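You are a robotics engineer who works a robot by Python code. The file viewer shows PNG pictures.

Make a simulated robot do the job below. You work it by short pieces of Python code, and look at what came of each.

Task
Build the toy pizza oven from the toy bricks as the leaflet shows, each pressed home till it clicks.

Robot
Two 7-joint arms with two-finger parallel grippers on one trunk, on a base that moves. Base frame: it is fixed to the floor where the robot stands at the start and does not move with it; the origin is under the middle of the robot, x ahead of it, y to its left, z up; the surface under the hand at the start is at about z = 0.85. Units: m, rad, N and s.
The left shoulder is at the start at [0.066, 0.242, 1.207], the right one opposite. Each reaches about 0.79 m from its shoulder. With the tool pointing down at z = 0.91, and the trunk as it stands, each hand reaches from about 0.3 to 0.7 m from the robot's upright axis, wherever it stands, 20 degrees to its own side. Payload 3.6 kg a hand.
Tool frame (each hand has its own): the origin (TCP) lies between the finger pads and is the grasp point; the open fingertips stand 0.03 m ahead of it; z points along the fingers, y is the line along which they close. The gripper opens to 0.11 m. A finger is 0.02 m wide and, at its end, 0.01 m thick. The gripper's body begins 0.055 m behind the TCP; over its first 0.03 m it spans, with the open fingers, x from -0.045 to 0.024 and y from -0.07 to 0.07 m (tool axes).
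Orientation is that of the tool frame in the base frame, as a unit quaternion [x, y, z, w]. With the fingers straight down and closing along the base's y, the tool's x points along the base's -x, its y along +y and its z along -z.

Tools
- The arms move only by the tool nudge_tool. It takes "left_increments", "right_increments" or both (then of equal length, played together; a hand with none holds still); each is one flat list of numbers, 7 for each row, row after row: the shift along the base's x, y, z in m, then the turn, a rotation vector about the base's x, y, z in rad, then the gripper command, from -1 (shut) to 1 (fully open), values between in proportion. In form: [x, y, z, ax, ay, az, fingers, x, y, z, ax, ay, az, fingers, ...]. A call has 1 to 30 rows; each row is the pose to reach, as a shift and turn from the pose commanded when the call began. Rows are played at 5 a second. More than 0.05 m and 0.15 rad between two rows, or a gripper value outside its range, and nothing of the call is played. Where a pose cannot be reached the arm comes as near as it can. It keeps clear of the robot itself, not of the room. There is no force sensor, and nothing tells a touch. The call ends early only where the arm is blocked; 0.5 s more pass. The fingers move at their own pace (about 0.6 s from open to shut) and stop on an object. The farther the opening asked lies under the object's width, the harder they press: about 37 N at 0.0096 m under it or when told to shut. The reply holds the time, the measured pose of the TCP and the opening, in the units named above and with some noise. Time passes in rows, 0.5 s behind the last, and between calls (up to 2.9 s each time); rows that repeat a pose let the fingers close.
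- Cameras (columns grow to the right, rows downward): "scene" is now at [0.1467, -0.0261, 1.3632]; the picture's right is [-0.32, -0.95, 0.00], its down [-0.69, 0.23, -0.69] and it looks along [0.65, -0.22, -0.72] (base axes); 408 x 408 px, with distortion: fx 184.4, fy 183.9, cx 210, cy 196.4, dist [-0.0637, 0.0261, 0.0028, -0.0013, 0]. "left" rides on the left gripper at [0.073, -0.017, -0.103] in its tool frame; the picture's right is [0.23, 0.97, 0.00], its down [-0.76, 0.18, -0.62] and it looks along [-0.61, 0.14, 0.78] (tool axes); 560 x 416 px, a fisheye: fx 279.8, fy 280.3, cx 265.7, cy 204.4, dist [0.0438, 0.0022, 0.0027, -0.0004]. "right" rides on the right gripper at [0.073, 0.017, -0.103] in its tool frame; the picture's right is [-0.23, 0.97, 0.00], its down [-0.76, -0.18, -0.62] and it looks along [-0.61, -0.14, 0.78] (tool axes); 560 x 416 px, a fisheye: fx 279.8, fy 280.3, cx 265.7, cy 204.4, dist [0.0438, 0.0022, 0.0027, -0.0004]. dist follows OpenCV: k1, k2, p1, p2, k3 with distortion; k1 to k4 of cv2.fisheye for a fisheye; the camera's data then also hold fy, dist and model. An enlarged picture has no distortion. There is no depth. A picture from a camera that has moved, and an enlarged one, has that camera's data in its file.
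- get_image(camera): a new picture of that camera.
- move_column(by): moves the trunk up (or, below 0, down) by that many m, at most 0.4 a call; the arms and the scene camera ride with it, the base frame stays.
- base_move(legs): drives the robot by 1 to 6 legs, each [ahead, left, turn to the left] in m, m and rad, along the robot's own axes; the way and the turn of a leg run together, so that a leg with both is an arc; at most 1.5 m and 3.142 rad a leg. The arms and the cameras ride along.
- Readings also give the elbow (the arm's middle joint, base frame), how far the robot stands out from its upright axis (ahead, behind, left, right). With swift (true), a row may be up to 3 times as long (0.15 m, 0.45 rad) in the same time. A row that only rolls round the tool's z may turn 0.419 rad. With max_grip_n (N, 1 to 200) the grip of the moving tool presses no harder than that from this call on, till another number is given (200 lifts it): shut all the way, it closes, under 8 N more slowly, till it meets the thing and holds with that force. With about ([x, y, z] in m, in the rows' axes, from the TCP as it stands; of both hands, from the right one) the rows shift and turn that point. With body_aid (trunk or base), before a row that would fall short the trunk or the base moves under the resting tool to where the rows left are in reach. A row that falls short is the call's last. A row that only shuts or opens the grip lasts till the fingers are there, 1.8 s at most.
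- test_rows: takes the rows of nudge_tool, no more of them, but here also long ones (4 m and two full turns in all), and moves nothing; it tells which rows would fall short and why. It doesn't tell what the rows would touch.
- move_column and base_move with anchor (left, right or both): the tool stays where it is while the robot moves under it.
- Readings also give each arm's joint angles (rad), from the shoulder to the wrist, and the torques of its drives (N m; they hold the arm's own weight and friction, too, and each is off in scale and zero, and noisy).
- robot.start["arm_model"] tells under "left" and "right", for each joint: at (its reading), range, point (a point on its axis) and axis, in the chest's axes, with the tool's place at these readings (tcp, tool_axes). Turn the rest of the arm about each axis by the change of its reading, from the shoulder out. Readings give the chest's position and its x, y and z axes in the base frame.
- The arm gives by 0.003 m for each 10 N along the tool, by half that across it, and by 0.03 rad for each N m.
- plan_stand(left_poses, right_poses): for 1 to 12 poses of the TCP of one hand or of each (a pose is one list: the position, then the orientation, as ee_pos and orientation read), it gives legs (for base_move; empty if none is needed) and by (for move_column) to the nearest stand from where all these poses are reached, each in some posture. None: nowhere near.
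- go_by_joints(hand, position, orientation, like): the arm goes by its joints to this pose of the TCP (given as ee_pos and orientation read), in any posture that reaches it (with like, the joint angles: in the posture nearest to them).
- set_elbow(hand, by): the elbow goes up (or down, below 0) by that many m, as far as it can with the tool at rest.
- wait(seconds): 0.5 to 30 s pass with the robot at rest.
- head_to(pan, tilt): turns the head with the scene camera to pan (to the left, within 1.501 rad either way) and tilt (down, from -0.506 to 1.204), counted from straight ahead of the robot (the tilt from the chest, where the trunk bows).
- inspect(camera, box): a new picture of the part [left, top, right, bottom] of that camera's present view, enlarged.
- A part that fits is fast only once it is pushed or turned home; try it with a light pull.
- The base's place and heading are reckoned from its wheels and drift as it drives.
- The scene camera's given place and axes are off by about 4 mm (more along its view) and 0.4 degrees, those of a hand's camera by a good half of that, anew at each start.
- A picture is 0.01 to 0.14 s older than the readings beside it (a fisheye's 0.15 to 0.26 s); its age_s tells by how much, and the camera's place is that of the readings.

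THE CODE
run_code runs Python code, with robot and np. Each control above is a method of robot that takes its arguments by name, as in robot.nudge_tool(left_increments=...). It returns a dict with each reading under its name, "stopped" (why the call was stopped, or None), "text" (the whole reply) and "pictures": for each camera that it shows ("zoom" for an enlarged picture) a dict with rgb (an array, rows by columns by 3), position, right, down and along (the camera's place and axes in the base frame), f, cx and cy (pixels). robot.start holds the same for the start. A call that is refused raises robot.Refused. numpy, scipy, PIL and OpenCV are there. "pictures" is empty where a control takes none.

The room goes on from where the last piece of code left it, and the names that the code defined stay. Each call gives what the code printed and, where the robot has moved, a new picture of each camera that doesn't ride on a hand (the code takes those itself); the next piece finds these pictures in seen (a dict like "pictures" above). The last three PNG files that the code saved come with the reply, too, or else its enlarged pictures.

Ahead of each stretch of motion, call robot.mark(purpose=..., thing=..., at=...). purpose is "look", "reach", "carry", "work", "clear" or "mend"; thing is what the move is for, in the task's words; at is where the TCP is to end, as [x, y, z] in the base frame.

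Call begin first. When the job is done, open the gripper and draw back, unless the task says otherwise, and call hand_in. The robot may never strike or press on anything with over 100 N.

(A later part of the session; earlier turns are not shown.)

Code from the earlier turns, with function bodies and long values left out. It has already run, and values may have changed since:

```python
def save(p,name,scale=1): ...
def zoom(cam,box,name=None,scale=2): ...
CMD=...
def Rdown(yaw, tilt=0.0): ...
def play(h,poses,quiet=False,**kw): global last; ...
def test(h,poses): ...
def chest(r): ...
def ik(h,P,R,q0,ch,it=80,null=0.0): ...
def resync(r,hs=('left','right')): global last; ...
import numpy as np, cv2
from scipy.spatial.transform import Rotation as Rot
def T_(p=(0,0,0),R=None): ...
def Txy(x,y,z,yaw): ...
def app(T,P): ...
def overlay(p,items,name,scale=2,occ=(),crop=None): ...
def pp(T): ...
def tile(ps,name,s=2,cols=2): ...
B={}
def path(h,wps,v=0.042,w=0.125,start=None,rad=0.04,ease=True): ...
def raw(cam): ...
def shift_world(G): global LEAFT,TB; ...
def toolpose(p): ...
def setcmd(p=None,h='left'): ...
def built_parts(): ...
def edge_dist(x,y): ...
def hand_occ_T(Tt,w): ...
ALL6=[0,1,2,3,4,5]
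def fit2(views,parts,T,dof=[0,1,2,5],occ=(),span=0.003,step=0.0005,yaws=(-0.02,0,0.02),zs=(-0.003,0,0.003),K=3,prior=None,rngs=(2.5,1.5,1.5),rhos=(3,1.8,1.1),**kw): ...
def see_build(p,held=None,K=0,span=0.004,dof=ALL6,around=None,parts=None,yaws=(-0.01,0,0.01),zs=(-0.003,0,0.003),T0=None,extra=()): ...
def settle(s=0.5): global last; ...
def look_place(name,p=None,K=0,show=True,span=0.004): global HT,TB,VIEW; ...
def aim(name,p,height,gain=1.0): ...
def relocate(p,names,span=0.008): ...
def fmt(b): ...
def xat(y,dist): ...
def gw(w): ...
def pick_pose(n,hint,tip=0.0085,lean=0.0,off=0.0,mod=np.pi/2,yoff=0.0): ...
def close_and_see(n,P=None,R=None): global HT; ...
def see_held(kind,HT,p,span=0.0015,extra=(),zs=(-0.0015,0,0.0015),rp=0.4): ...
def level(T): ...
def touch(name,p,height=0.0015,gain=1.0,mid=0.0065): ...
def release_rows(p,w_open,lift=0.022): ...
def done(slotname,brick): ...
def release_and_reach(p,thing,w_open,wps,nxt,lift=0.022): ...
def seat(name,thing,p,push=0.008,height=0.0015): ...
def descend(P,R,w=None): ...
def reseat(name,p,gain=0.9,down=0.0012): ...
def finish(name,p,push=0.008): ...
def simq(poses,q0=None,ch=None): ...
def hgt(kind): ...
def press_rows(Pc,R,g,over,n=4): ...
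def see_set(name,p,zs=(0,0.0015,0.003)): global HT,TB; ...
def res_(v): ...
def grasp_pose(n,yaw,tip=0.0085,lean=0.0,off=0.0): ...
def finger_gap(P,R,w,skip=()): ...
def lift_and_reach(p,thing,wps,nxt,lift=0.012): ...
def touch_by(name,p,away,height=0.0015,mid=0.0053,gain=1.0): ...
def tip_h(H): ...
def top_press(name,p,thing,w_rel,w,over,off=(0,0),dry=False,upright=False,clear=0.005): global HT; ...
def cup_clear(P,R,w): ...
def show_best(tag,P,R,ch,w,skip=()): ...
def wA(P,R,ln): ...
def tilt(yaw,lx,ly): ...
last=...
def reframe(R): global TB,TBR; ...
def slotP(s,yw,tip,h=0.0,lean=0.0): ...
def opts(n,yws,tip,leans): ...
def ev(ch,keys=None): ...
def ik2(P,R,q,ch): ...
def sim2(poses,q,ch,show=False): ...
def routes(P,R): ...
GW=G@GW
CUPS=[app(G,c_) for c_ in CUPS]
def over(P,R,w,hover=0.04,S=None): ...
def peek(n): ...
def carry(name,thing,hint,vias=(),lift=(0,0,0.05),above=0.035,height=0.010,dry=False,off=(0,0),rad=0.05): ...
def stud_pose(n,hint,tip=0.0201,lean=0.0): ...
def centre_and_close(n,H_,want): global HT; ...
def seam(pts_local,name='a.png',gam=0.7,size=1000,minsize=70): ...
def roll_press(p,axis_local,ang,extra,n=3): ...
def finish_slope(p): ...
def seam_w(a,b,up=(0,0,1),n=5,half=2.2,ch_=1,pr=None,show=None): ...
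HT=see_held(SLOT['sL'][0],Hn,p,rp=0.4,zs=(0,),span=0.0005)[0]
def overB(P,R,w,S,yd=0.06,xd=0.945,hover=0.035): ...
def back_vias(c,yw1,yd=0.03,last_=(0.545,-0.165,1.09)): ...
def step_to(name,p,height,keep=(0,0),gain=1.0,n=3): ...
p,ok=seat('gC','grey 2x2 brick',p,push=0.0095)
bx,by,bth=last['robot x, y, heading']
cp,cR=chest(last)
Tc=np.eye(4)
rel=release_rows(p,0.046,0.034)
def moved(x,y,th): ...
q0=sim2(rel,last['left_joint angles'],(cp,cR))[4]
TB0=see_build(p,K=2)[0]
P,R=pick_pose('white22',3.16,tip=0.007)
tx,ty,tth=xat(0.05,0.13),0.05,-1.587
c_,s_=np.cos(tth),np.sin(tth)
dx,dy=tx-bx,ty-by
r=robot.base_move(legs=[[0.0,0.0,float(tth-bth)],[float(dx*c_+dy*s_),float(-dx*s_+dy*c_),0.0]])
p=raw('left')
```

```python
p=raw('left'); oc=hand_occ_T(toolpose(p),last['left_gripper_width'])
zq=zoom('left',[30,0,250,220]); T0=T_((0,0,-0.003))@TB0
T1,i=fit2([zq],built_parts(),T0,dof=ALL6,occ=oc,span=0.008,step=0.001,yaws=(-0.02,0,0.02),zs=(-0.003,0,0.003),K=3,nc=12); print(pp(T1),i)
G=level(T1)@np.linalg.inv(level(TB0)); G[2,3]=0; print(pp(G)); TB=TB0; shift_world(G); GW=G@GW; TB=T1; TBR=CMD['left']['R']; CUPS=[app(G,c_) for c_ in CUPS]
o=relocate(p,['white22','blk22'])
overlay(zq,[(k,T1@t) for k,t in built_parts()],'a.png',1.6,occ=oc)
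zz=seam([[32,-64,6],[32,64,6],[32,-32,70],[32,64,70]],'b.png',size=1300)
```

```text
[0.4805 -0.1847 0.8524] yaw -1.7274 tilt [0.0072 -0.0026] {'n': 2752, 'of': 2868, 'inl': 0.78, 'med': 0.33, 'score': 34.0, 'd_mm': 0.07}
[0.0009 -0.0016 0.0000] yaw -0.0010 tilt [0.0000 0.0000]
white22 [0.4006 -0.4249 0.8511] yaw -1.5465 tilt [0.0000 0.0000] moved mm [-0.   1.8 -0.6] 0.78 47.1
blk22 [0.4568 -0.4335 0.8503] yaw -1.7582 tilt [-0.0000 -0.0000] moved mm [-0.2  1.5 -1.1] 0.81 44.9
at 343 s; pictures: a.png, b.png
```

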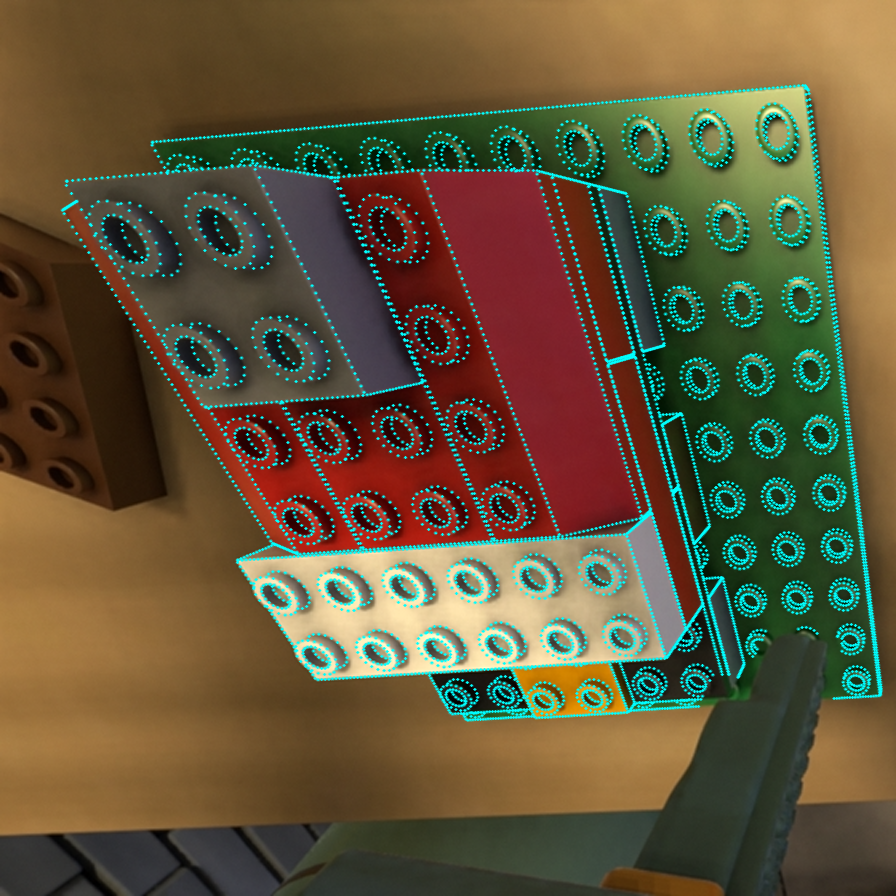

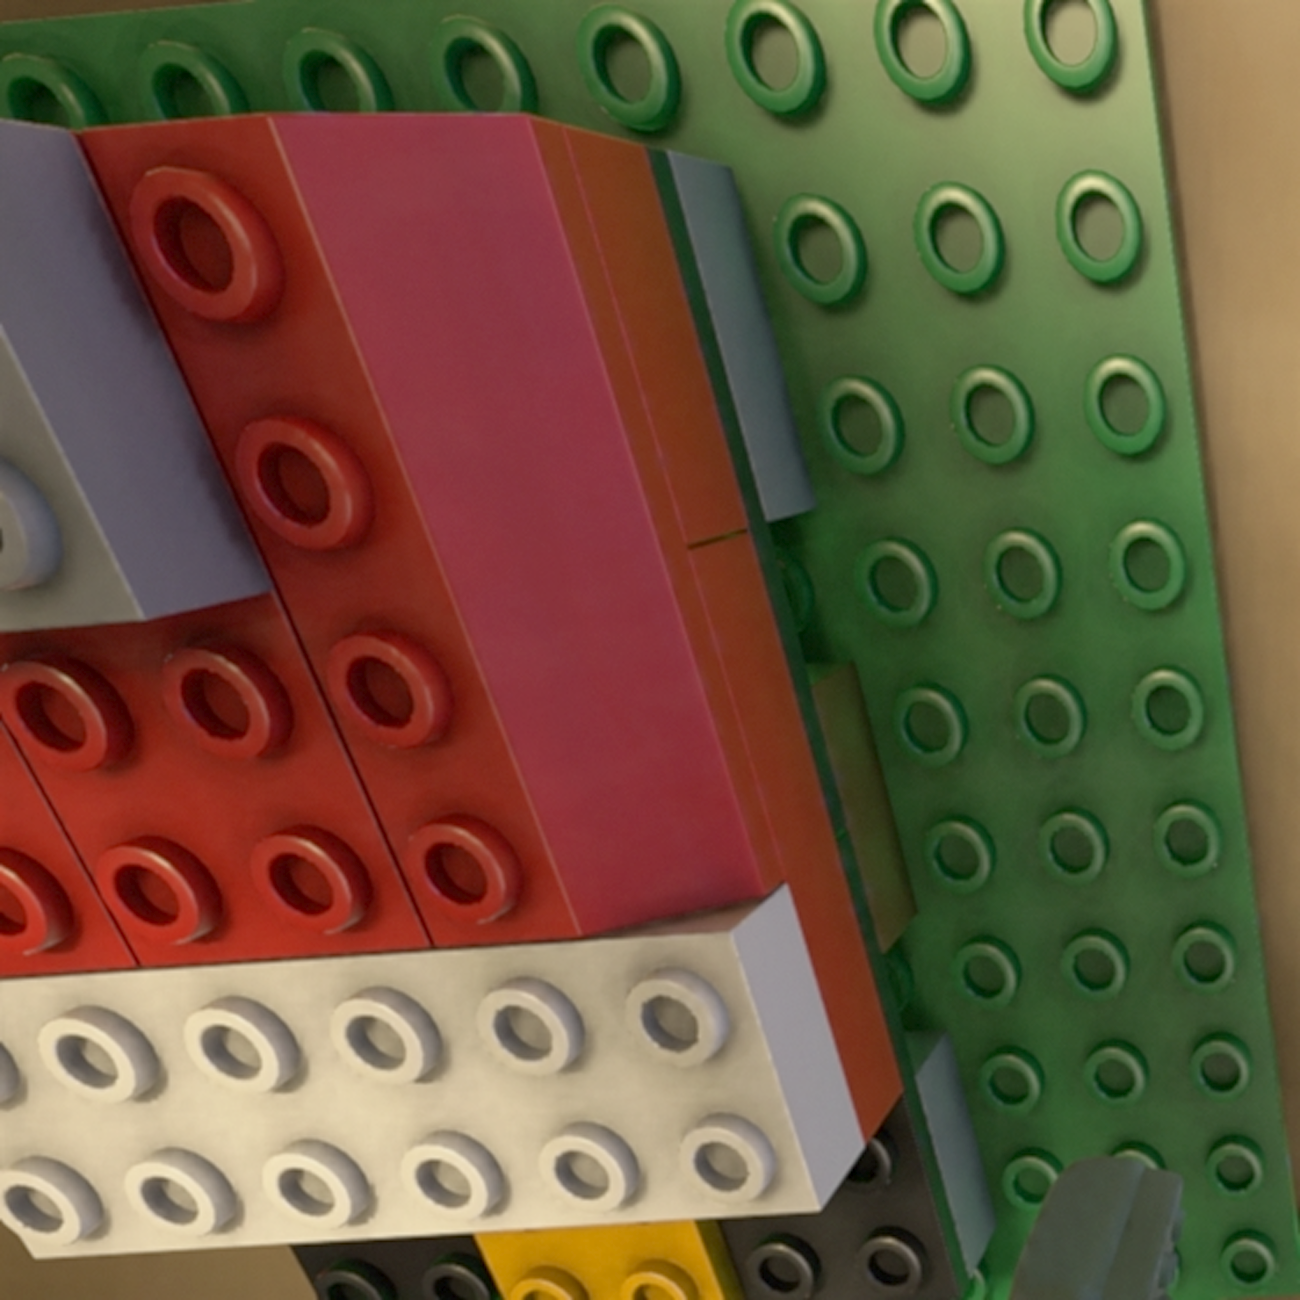

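```python
k,T=B['white22']; T[2,3]=0.852
P,R=pick_pose('white22',3.16,tip=0.006); print(finger_gap(P,R,0.05,['white22']),cup_clear(P,R,0.05))
robot.mark(purpose='reach',thing='white 2x2 brick',at=list(map(float,P)))
ps=path('left',[(P+[0,0,0.05],R,gw(0.05),0.02),(P+[0,0,0.012],None,None)])+[(P+[0,0,0.004],R,gw(0.05)),(P,R,gw(0.05))]
print(sim2(ps,last['left_joint angles'],chest(last))); t=test('left',ps); print(t)
if 'every row' in t: play('left',ps); p,H_=peek('white22')
```

```text
[(27.1, 'blk22'), (132.5, 'base'), (180.3, 'pF')] 0.029259720787300166
((0.092, 'up', array([ 0.43, -0.3 ,  0.98])), 0.63, 0.0001, 0.22, array([ 0.72,  0.23, -1.04,  0.95,  1.18, -1.52, -0.48]), -0.14)
every row is in reach
left t 344.6 pos [ 0.3974 -0.4254  0.8878] err mm [-0.2582  0.3568  2.8   ] rot err [ 0.     -0.002  -0.0003] w 0.0504 stopped None
tip in brick frame [ 2.42  0.22 10.3 ] z axis [ 0.0049  0.0013 -1.    ] x axis [-0.0036  1.      0.0013] 0.75 47.0
at 345 s; pictures: scene, b.png
```

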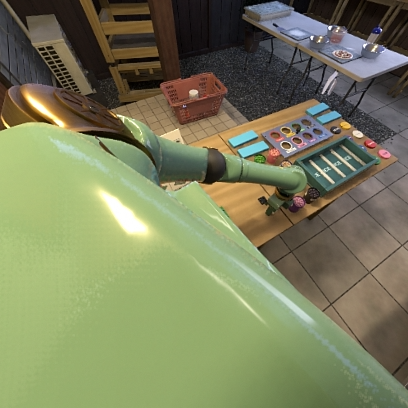

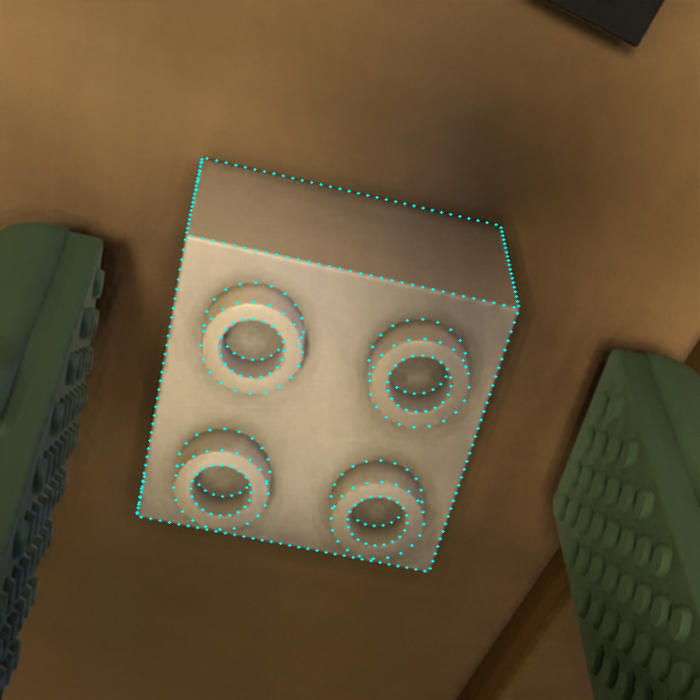

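```python
p=centre_and_close('white22',H_,(0.3,0,8.0))
if 0.028<last['left_gripper_width']<0.033:
    reframe(Rdown(2.98))
    r=carry('white22','white 2x2 brick',2.98,vias=[([0.46,-0.30,1.0],)],lift=(0.005,0.01,0.06),above=0.024,height=0.010)
    if r is not None and not r['stopped']: p,Tg=look_place('white22',K=2); print(last['left_joint angles'],last['left_elbow'],tip_h(HT))
```

```text
left t 346.1 pos [ 0.3984 -0.4247  0.8856] err mm [ 1.0047 -1.0657  2.9009] rot err [ 0.002  -0.002  -0.0023] w 0.0301 stopped None
tip [-0.11  0.45  3.88] {'n': 228, 'of': 263, 'inl': 0.61, 'med': 0.37, 'score': 40.0, 'd_mm': 0.05} z axis [ 0.0053  0.0045 -1.    ] x axis [-0.0018  1.      0.0045]
TB [0.4806 -0.1836 0.8524] yaw -1.7274 tilt [0.0072 -0.0026]
load to leaflet 0.126
11 ((0.07, 'up', array([ 0.49, -0.24,  1.  ])), 0.18, 0.0001, 0.22, array([ 0.21,  1.12, -1.01,  2.29,  1.18, -1.63, -0.13]), -0.03)
left t 349.5 pos [ 0.5262 -0.1773  0.9835] err mm [-1.6041 -1.9326  0.6757] rot err [-0.001   0.001  -0.0014] w 0.0305 stopped None
held [ 2.4092 -0.7962 30.9641] 0.59 38.7 | build [0.4802 -0.1832 0.8527] yaw -1.7269 tilt [0.0050 -0.0027] 0.74 35.2
ERR mm [ 1.55 -0.99  9.46] mrad [-2.  -2.8  3.3] tool [ 0.526  -0.177   0.9829] cmd [ 0.5278 -0.1754  0.9828]
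[0.251, 1.129, -1.045, 2.286, 1.187, -1.616, -0.119] [0.7662, -0.0388, 1.2556] [0.0201 0.5679 3.9676]
at 350 s; pictures: scene, b.png, a.png
```

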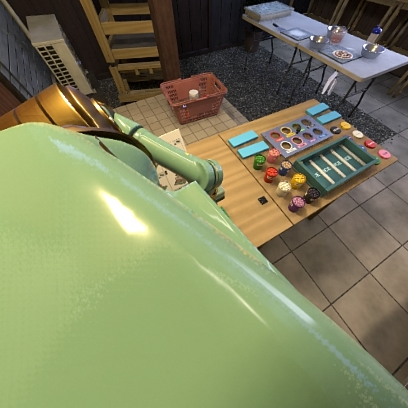

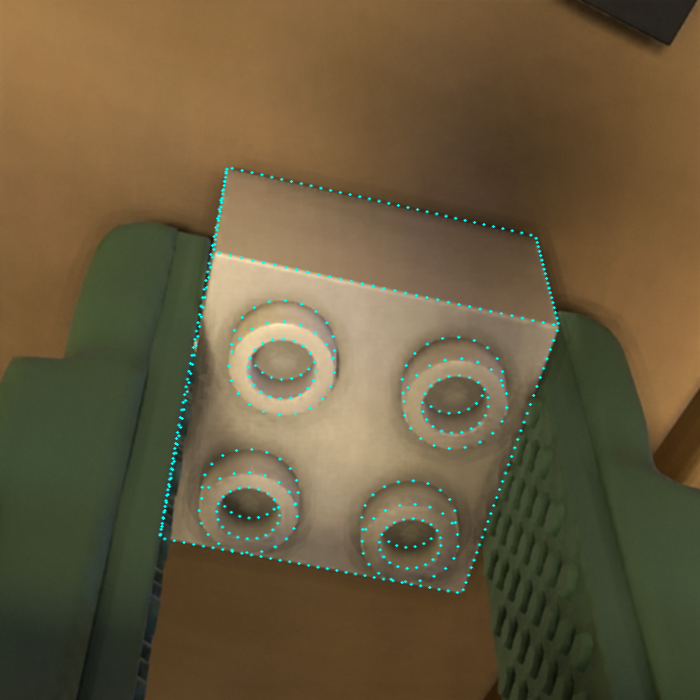

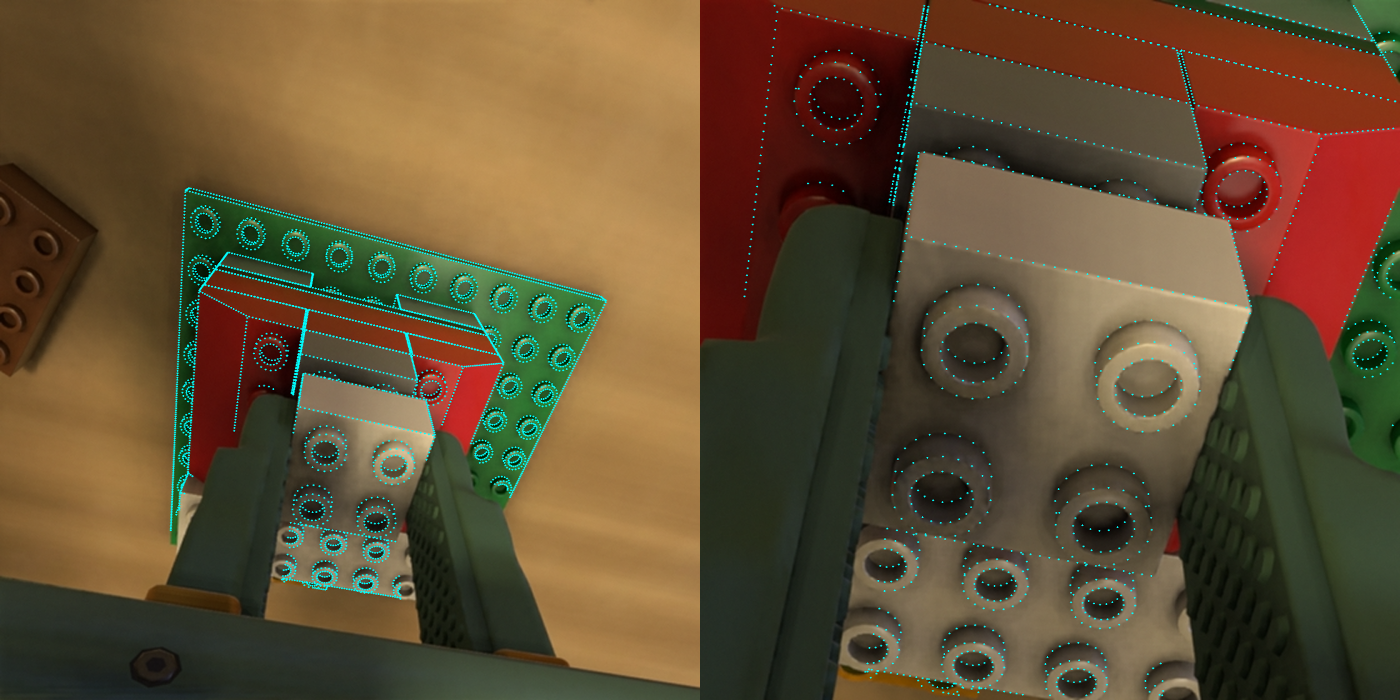

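```python
p,ok=seat('white22','white 2x2 brick',p,push=0.0095); print(ok,tip_h(HT))
if ok: zz=seam([[-40,64,70],[8,64,70],[-16,64,109]],'b.png')
```

```text
left t 351.1 pos [ 0.5293 -0.1758  0.9775] err mm [ 0.3214 -1.7909  2.6298] rot err [-0.0035  0.0034  0.0019] w 0.0305 stopped None
held [ 2.5075 -0.8298 30.7933] 0.63 40.9 | build [0.4794 -0.1815 0.8536] yaw -1.7272 tilt [0.0059 -0.0018] 0.75 36.3
ERR mm [-0.57  1.07  4.48] mrad [-4.7 -2.4  2.1] tool [ 0.5276 -0.1737  0.9786] cmd [ 0.529  -0.174   0.9749]
NOT CENTRED: no press
False [0.0552 0.469  3.7968]
at 352 s; pictures: scene, a.png
```

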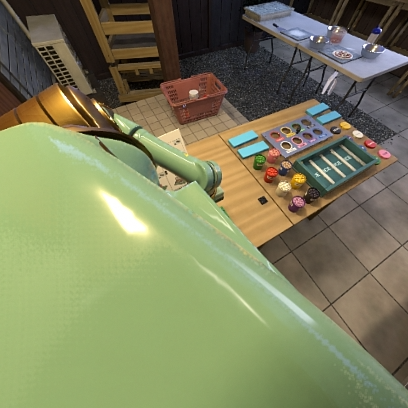

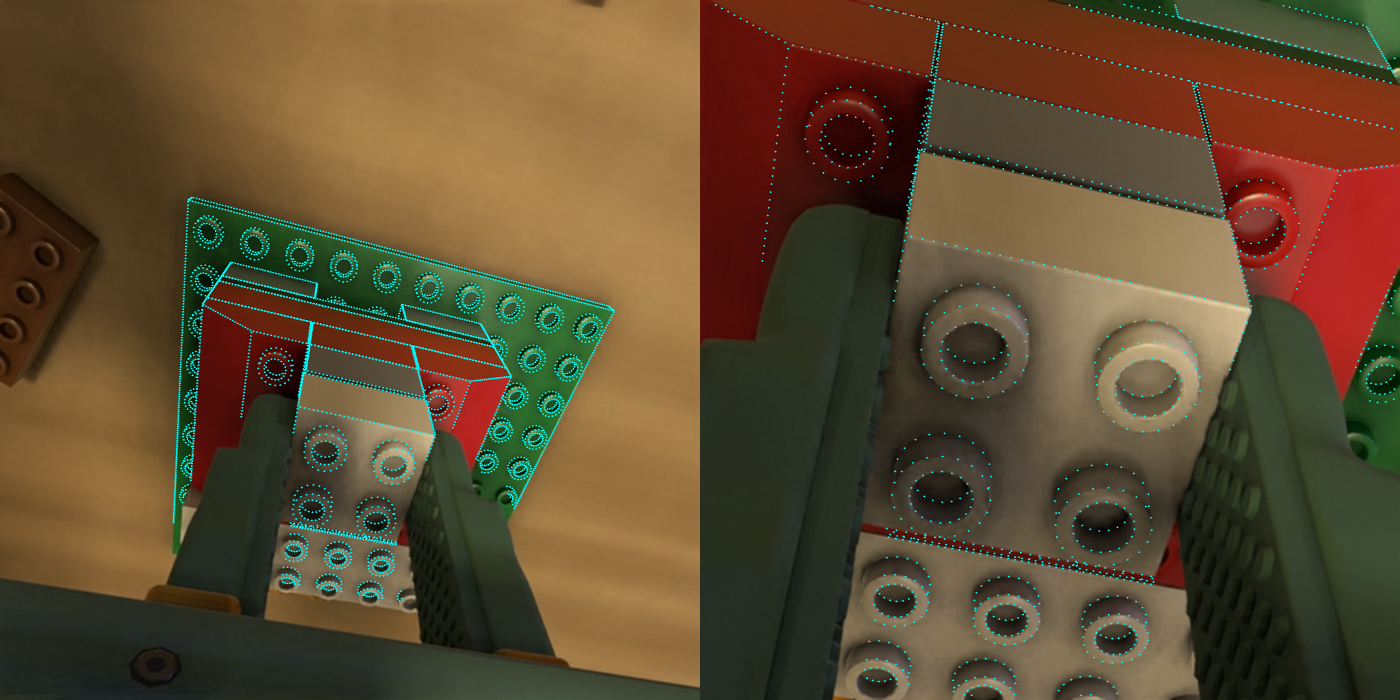

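```python
reseat('white22',p,gain=0.95); p,Tg=look_place('white22'); p,ok=finish('white22',p,push=0.0095); print(ok,tip_h(HT))
if ok: zz=seam([[-40,64,70],[8,64,70],[-16,64,109]],'b.png')
```

```text
left t 352.7 pos [ 0.5268 -0.1744  0.9771] err mm [-1.0935 -0.0139  2.2298] rot err [-0.0057  0.0015  0.0018] w 0.0305 stopped None
held [ 2.3804 -0.7776 30.9641] 0.63 40.2 | build [0.4810 -0.1813 0.8526] yaw -1.7268 tilt [0.0056 -0.0015] 0.73 36.0
ERR mm [-0.09  0.09  3.62] mrad [-2.  -5.3  1.5] tool [ 0.5283 -0.1736  0.9769] cmd [ 0.5279 -0.1744  0.9749]
left t 354.1 pos [ 0.5278 -0.1758  0.9731] err mm [-0.0935 -1.4139  7.7298] rot err [-0.0057  0.0015  0.0038] w 0.0305 stopped None
held [ 2.3831 -0.7825 30.9311] 0.64 42.0 | build [0.4794 -0.1831 0.8511] yaw -1.7270 tilt [0.0051 -0.0047] 0.76 37.1
ERR mm [-0.09  0.12  0.21] mrad [-3.1 -5.2  1.6] tool [ 0.5263 -0.1753  0.9721] cmd [ 0.5279 -0.1744  0.9654]
drop 3.41 mm
True [0.0079 0.588  3.9356]
at 355 s; pictures: scene, a.png, b.png
```

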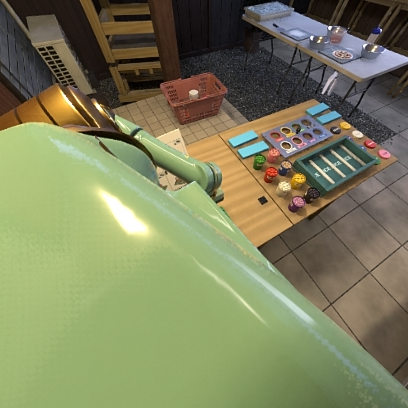

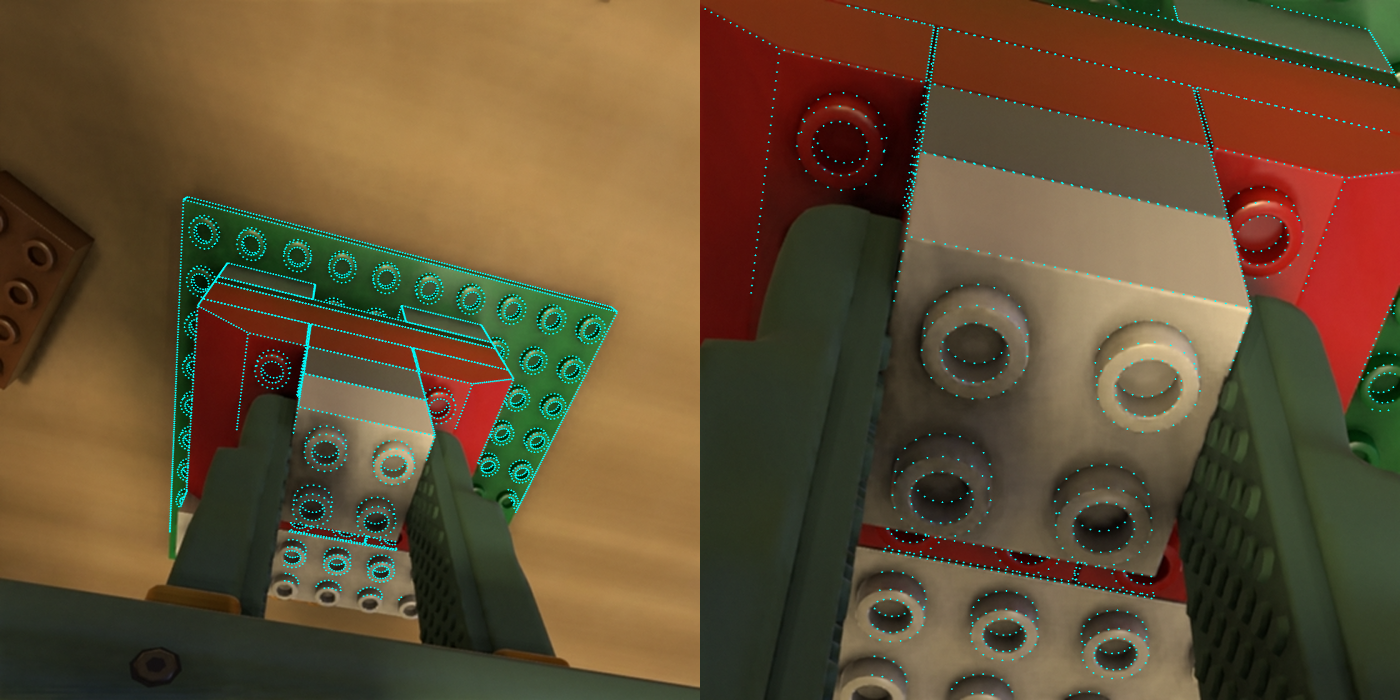

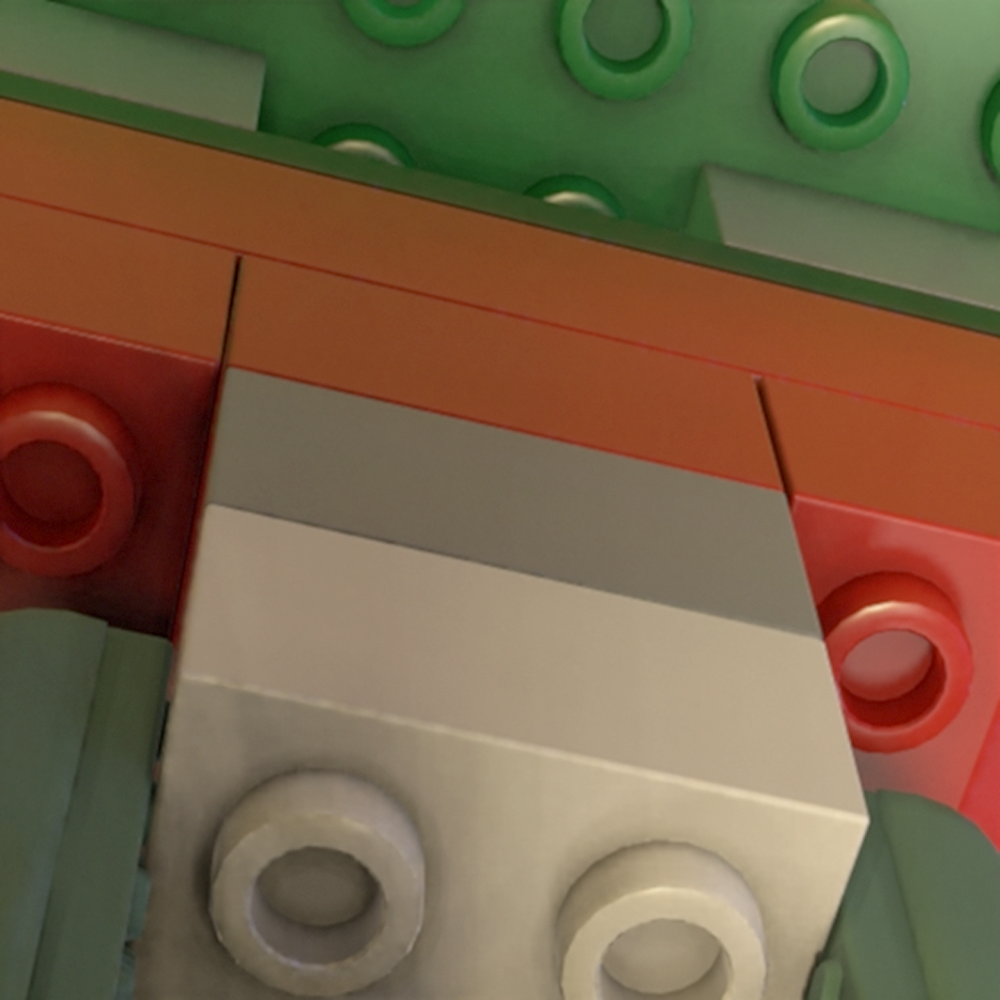

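```python
done('white22','white22')
k,T=B['blk22']; T[2,3]=0.852
P,R=pick_pose('blk22',2.95,tip=0.0018)
r=release_and_reach(p,'white 2x2 brick (chimney)',0.046,[([0.505,-0.26,1.003],None,None,0.04),([0.46,-0.41,0.95],R,None,0.03),(P+[0,0,0.032],R,None)],'black 2x2 plate',lift=0.028)
p=settle(); setcmd(p); o=relocate(p,['blk22']); tile([p['rgb'][:, 72:488]]+o,'a.png',600)
P,R=pick_pose('blk22',2.95,tip=0.0018); print(cup_clear(P,R,0.046),last['left_joint angles'])
```

```text
14 rows; least clearance (np.float64(0.074), 'up', array([ 0.503, -0.267,  0.998])) joint margin 0.18 ik err 0.0001 end q [ 0.73  0.38 -1.    1.08  1.28 -1.6  -0.71] elbow [ 0.586 -0.191  1.189]
left t 358.6 pos [ 0.4543 -0.4316  0.9146] err mm [0.5394 2.0326 1.8   ] rot err [-0.002   0.0002 -0.0008] w 0.0454 stopped None
blk22 [0.4566 -0.4316 0.8518] yaw -1.7573 tilt [-0.0000 -0.0000] moved mm [-0.3  1.9 -0.2] 0.72 42.8
0.02758680437419059 [0.724, 0.398, -1.005, 1.114, 1.281, -1.599, -0.693]
at 359 s; pictures: scene, a.png
```

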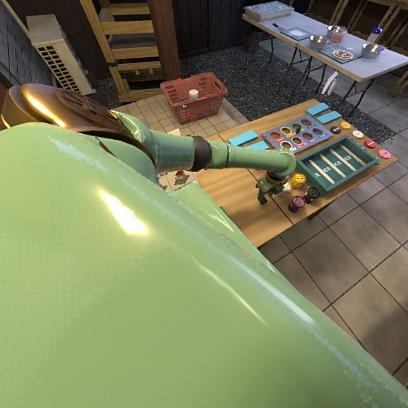

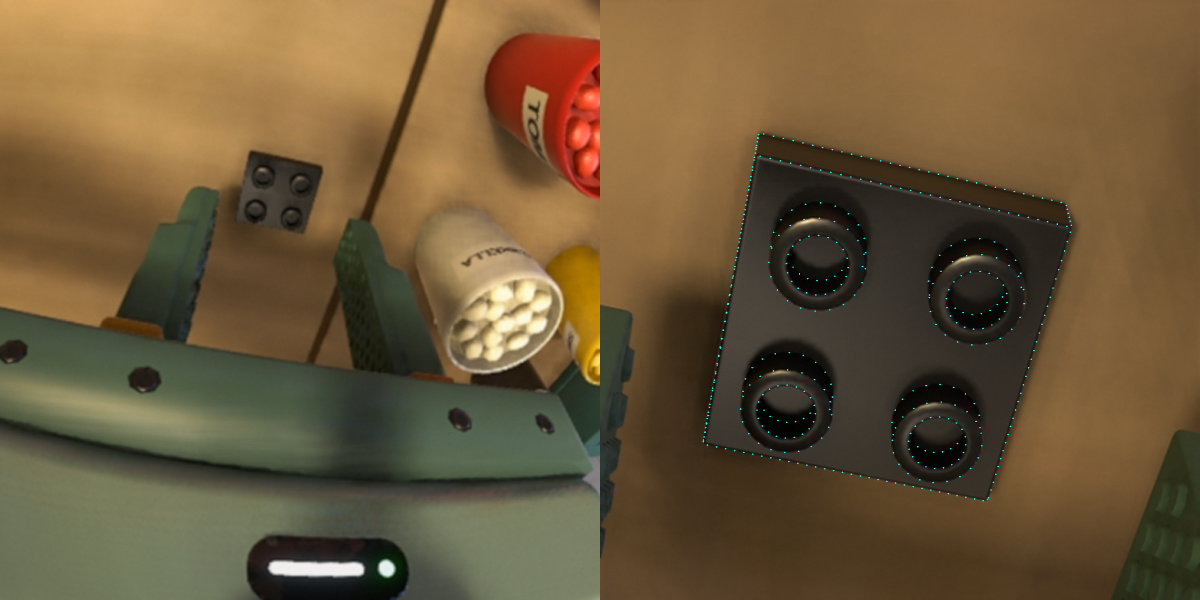

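```python
robot.mark(purpose='reach',thing='black 2x2 plate',at=list(map(float,P)))
r=descend(P,R); p,H_=peek('blk22')
```

```text
4 rows; least clearance (np.float64(0.154), 'elb', array([ 0.454, -0.432,  0.904])) joint margin 0.72 ik err 0.0000 end q [ 0.72  0.32 -1.02  0.93  1.22 -1.47 -0.81] elbow [ 0.568 -0.191  1.184]
left t 360.3 pos [ 0.4534 -0.4335  0.8804] err mm [-0.084  -1.7687 -0.1868] rot err [ 0.0002  0.002  -0.0017] w 0.0454 stopped None
tip in brick frame [ 1.52 -0.04  1.24] z axis [ 0.0028  0.0035 -1.    ] x axis [0.0006 1.     0.0035] 0.8 39.1
at 360 s; pictures: scene, b.png
```

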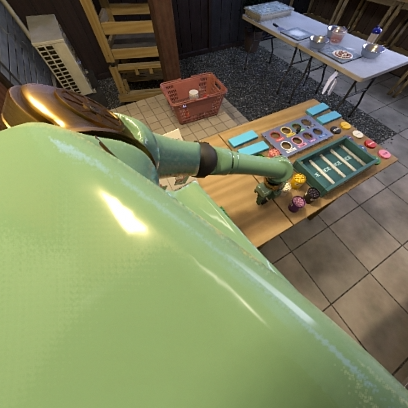

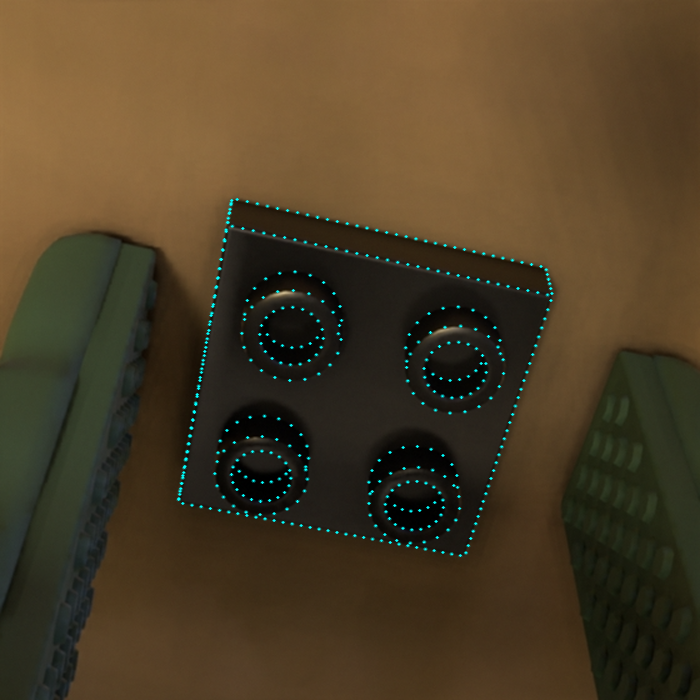

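```python
p=centre_and_close('blk22',H_,(1.0,0,2.2))
if 0.028<last['left_gripper_width']<0.033:
    r=carry('blk22','black 2x2 plate',2.98,vias=[([0.49,-0.30,1.012],)],lift=(0.003,0.01,0.06),above=0.022,height=0.010)
    if r is not None and not r['stopped']: p,Tg=look_place('blk22',K=2); print(last['left_joint angles'],last['left_elbow'],tip_h(HT))
```

```text
left t 361.2 pos [ 0.452  -0.4336  0.8817] err mm [-1.6253 -2.368   0.1531] rot err [-0.     -0.     -0.0017] w 0.0306 stopped None
tip [-0.1  -0.69  1.78] {'n': 236, 'of': 253, 'inl': 0.77, 'med': 0.39, 'score': 36.1, 'd_mm': 0.17} z axis [ 0.0032  0.0029 -1.    ] x axis [0.0017 1.     0.0029]
load to leaflet 0.136
11 ((0.075, 'up', array([ 0.49, -0.28,  1.01])), 0.14, 0.0001, 0.22, array([ 0.23,  1.14, -1.  ,  2.33,  1.24, -1.67, -0.1 ]), -0.04)
left t 363.9 pos [ 0.525  -0.1751  1.0002] err mm [-0.4527 -0.3817  1.5126] rot err [ 0.0031 -0.0012 -0.0042] w 0.0306 stopped None
held [ 3.4292 -0.6247 29.1729] 0.68 33.0 | build [0.4795 -0.1829 0.8528] yaw -1.7264 tilt [0.0026 -0.0028] 0.75 36.6
ERR mm [ 2.25 -1.76  8.17] mrad [-2.5 -1.2 -4. ] tool [ 0.5234 -0.1768  0.9991] cmd [ 0.5255 -0.1747  0.9987]
[0.246, 1.138, -1.002, 2.332, 1.244, -1.677, -0.098] [0.7664, -0.0371, 1.2616] [-0.1306 -0.4377  2.1709]
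at 364 s; pictures: scene, b.png, a.png
```

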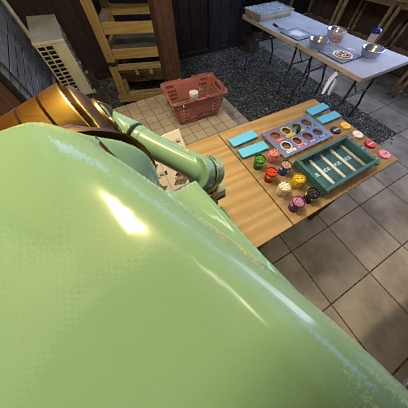

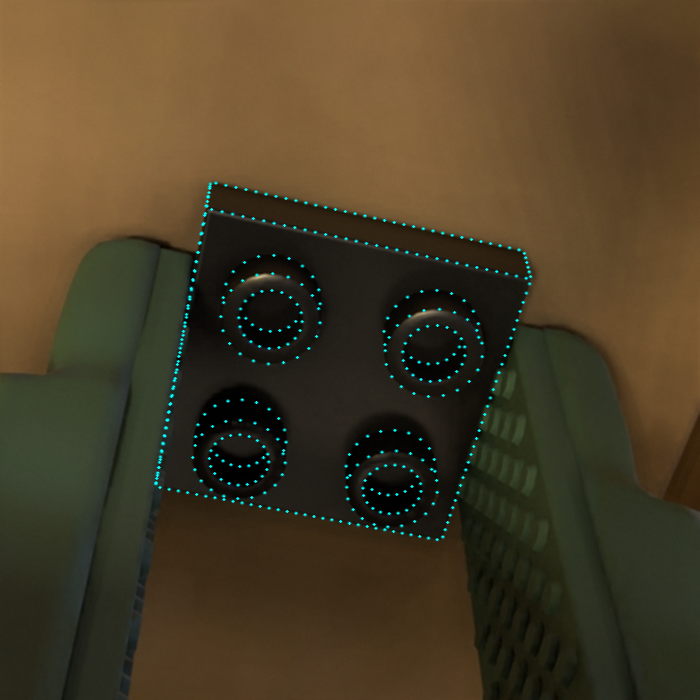

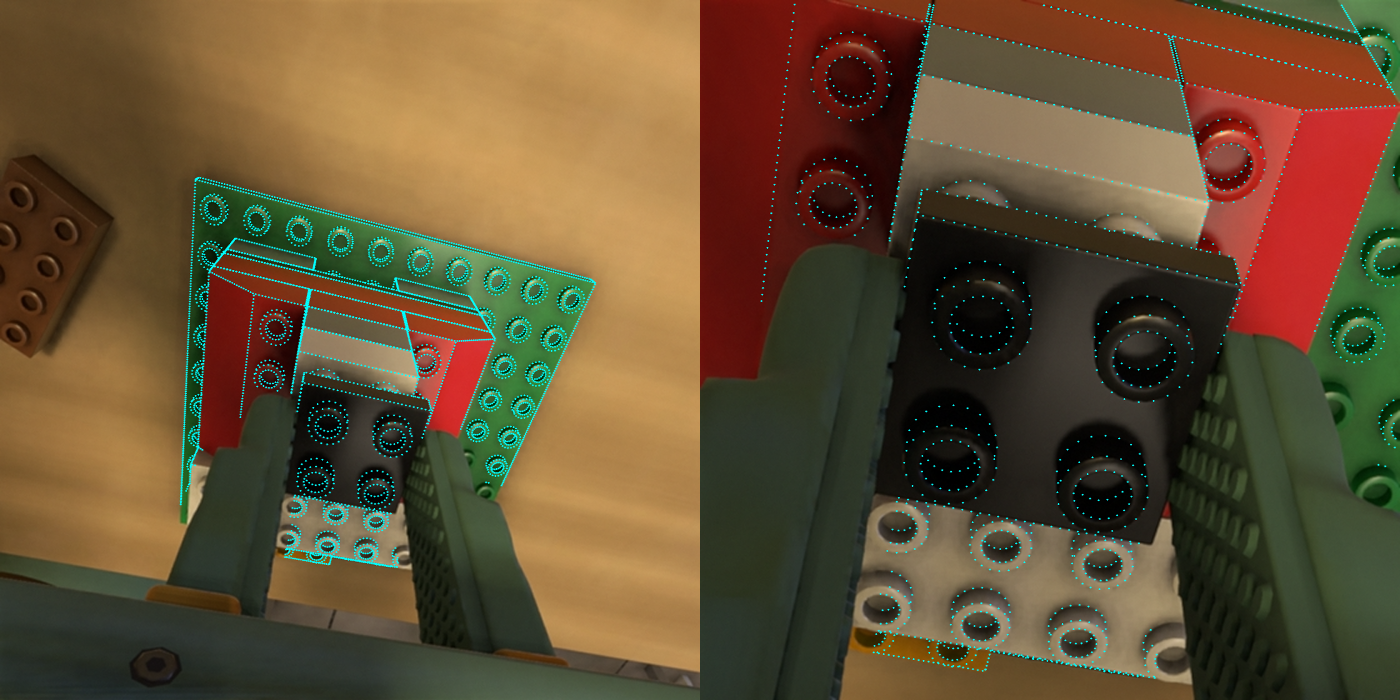

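```python
def touch_keep(name,p,keep,height=0.0015,mid=0.0065):
    a=TB[:3,:3]@np.r_[keep,0]; Pm,R=aim(name,p,mid); P,_=aim(name,p,height); Pm=Pm+a; P=P+a; g=CMD['left']['g']; c=CMD['left']['p']
    first=np.r_[Pm[:2],max(Pm[2],(c[2]+Pm[2])/2)]
    return play('left',[(first,R,g),(Pm,R,g),((Pm+P)/2,R,g),(P,R,g)])
robot.mark(purpose='work',thing='black 2x2 plate',at=list(map(float,Tg[:3,3])))
touch_keep('blk22',p,(0.0004,-0.0008)); p,Tg=look_place('blk22'); p,ok=finish('blk22',p,push=0.009); print(ok,tip_h(HT))
if ok: zz=seam([[-40,64,90],[8,64,90],[-16,50,119]],'b.png')
```

```text
left t 365.5 pos [ 0.5243 -0.1752  0.994 ] err mm [-2.3362 -2.1399  1.9831] rot err [-0.0017  0.0017 -0.0002] w 0.0306 stopped None
held [ 3.4602 -0.6355 29.1456] 0.71 32.8 | build [0.4791 -0.1823 0.8525] yaw -1.7274 tilt [0.0036 -0.0027] 0.74 36.7
ERR mm [ 0.64 -0.96  3.27] mrad [-0.1 -4.   4.5] tool [ 0.5241 -0.1748  0.9938] cmd [ 0.5266 -0.1731  0.992 ]
NOT CENTRED: no press
False [-0.1203 -0.465   2.1442]
at 366 s; pictures: scene, a.png
```

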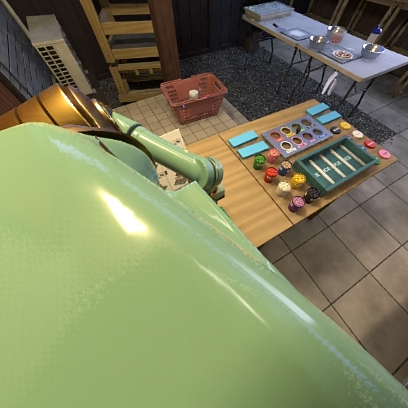

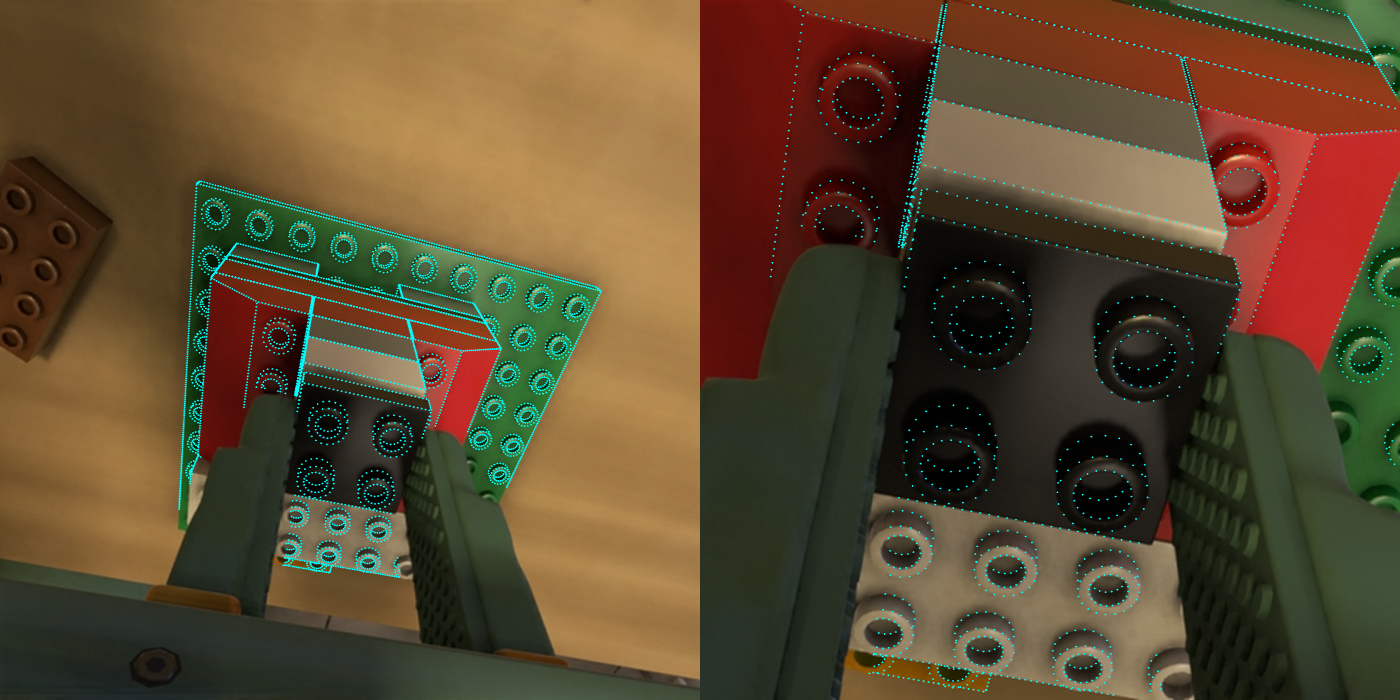

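```python
reseat('blk22',p,gain=1.0); p,Tg=look_place('blk22'); p,ok=finish('blk22',p,push=0.009); print(ok,tip_h(HT))
zz=seam([[-40,64,90],[8,64,90],[-16,50,119]],'b.png')
```

```text
left t 367.1 pos [ 0.5261 -0.1741  0.9936] err mm [-1.5829 -1.5204  1.5831] rot err [0.0003 0.0015 0.0043] w 0.0306 stopped None
held [ 3.5445 -0.6687 28.964 ] 0.66 32.3 | build [0.4792 -0.1838 0.8521] yaw -1.7268 tilt [0.0039 -0.0028] 0.74 37.0
ERR mm [ 0.02 -0.25  2.56] mrad [-0.9 -3.3  4.7] tool [ 0.5249 -0.176   0.9926] cmd [ 0.5277 -0.1726  0.992 ]
left t 368.6 pos [ 0.5267 -0.1736  0.9905] err mm [-0.9829 -1.0204  7.4831] rot err [-0.0017  0.0017  0.0043] w 0.0306 stopped None
held [ 3.5039 -0.658  29.0314] 0.68 31.3 | build [0.4800 -0.1820 0.8534] yaw -1.7279 tilt [0.0040 -0.0039] 0.73 37.4
ERR mm [ 0.04 -0.28 -0.68] mrad [ 0.4 -4.6  5.9] tool [ 0.5255 -0.1742  0.9907] cmd [ 0.5277 -0.1726  0.983 ]
drop 3.24 mm
True [-0.0976 -0.5078  2.0302]
at 369 s; pictures: scene, a.png, b.png
```

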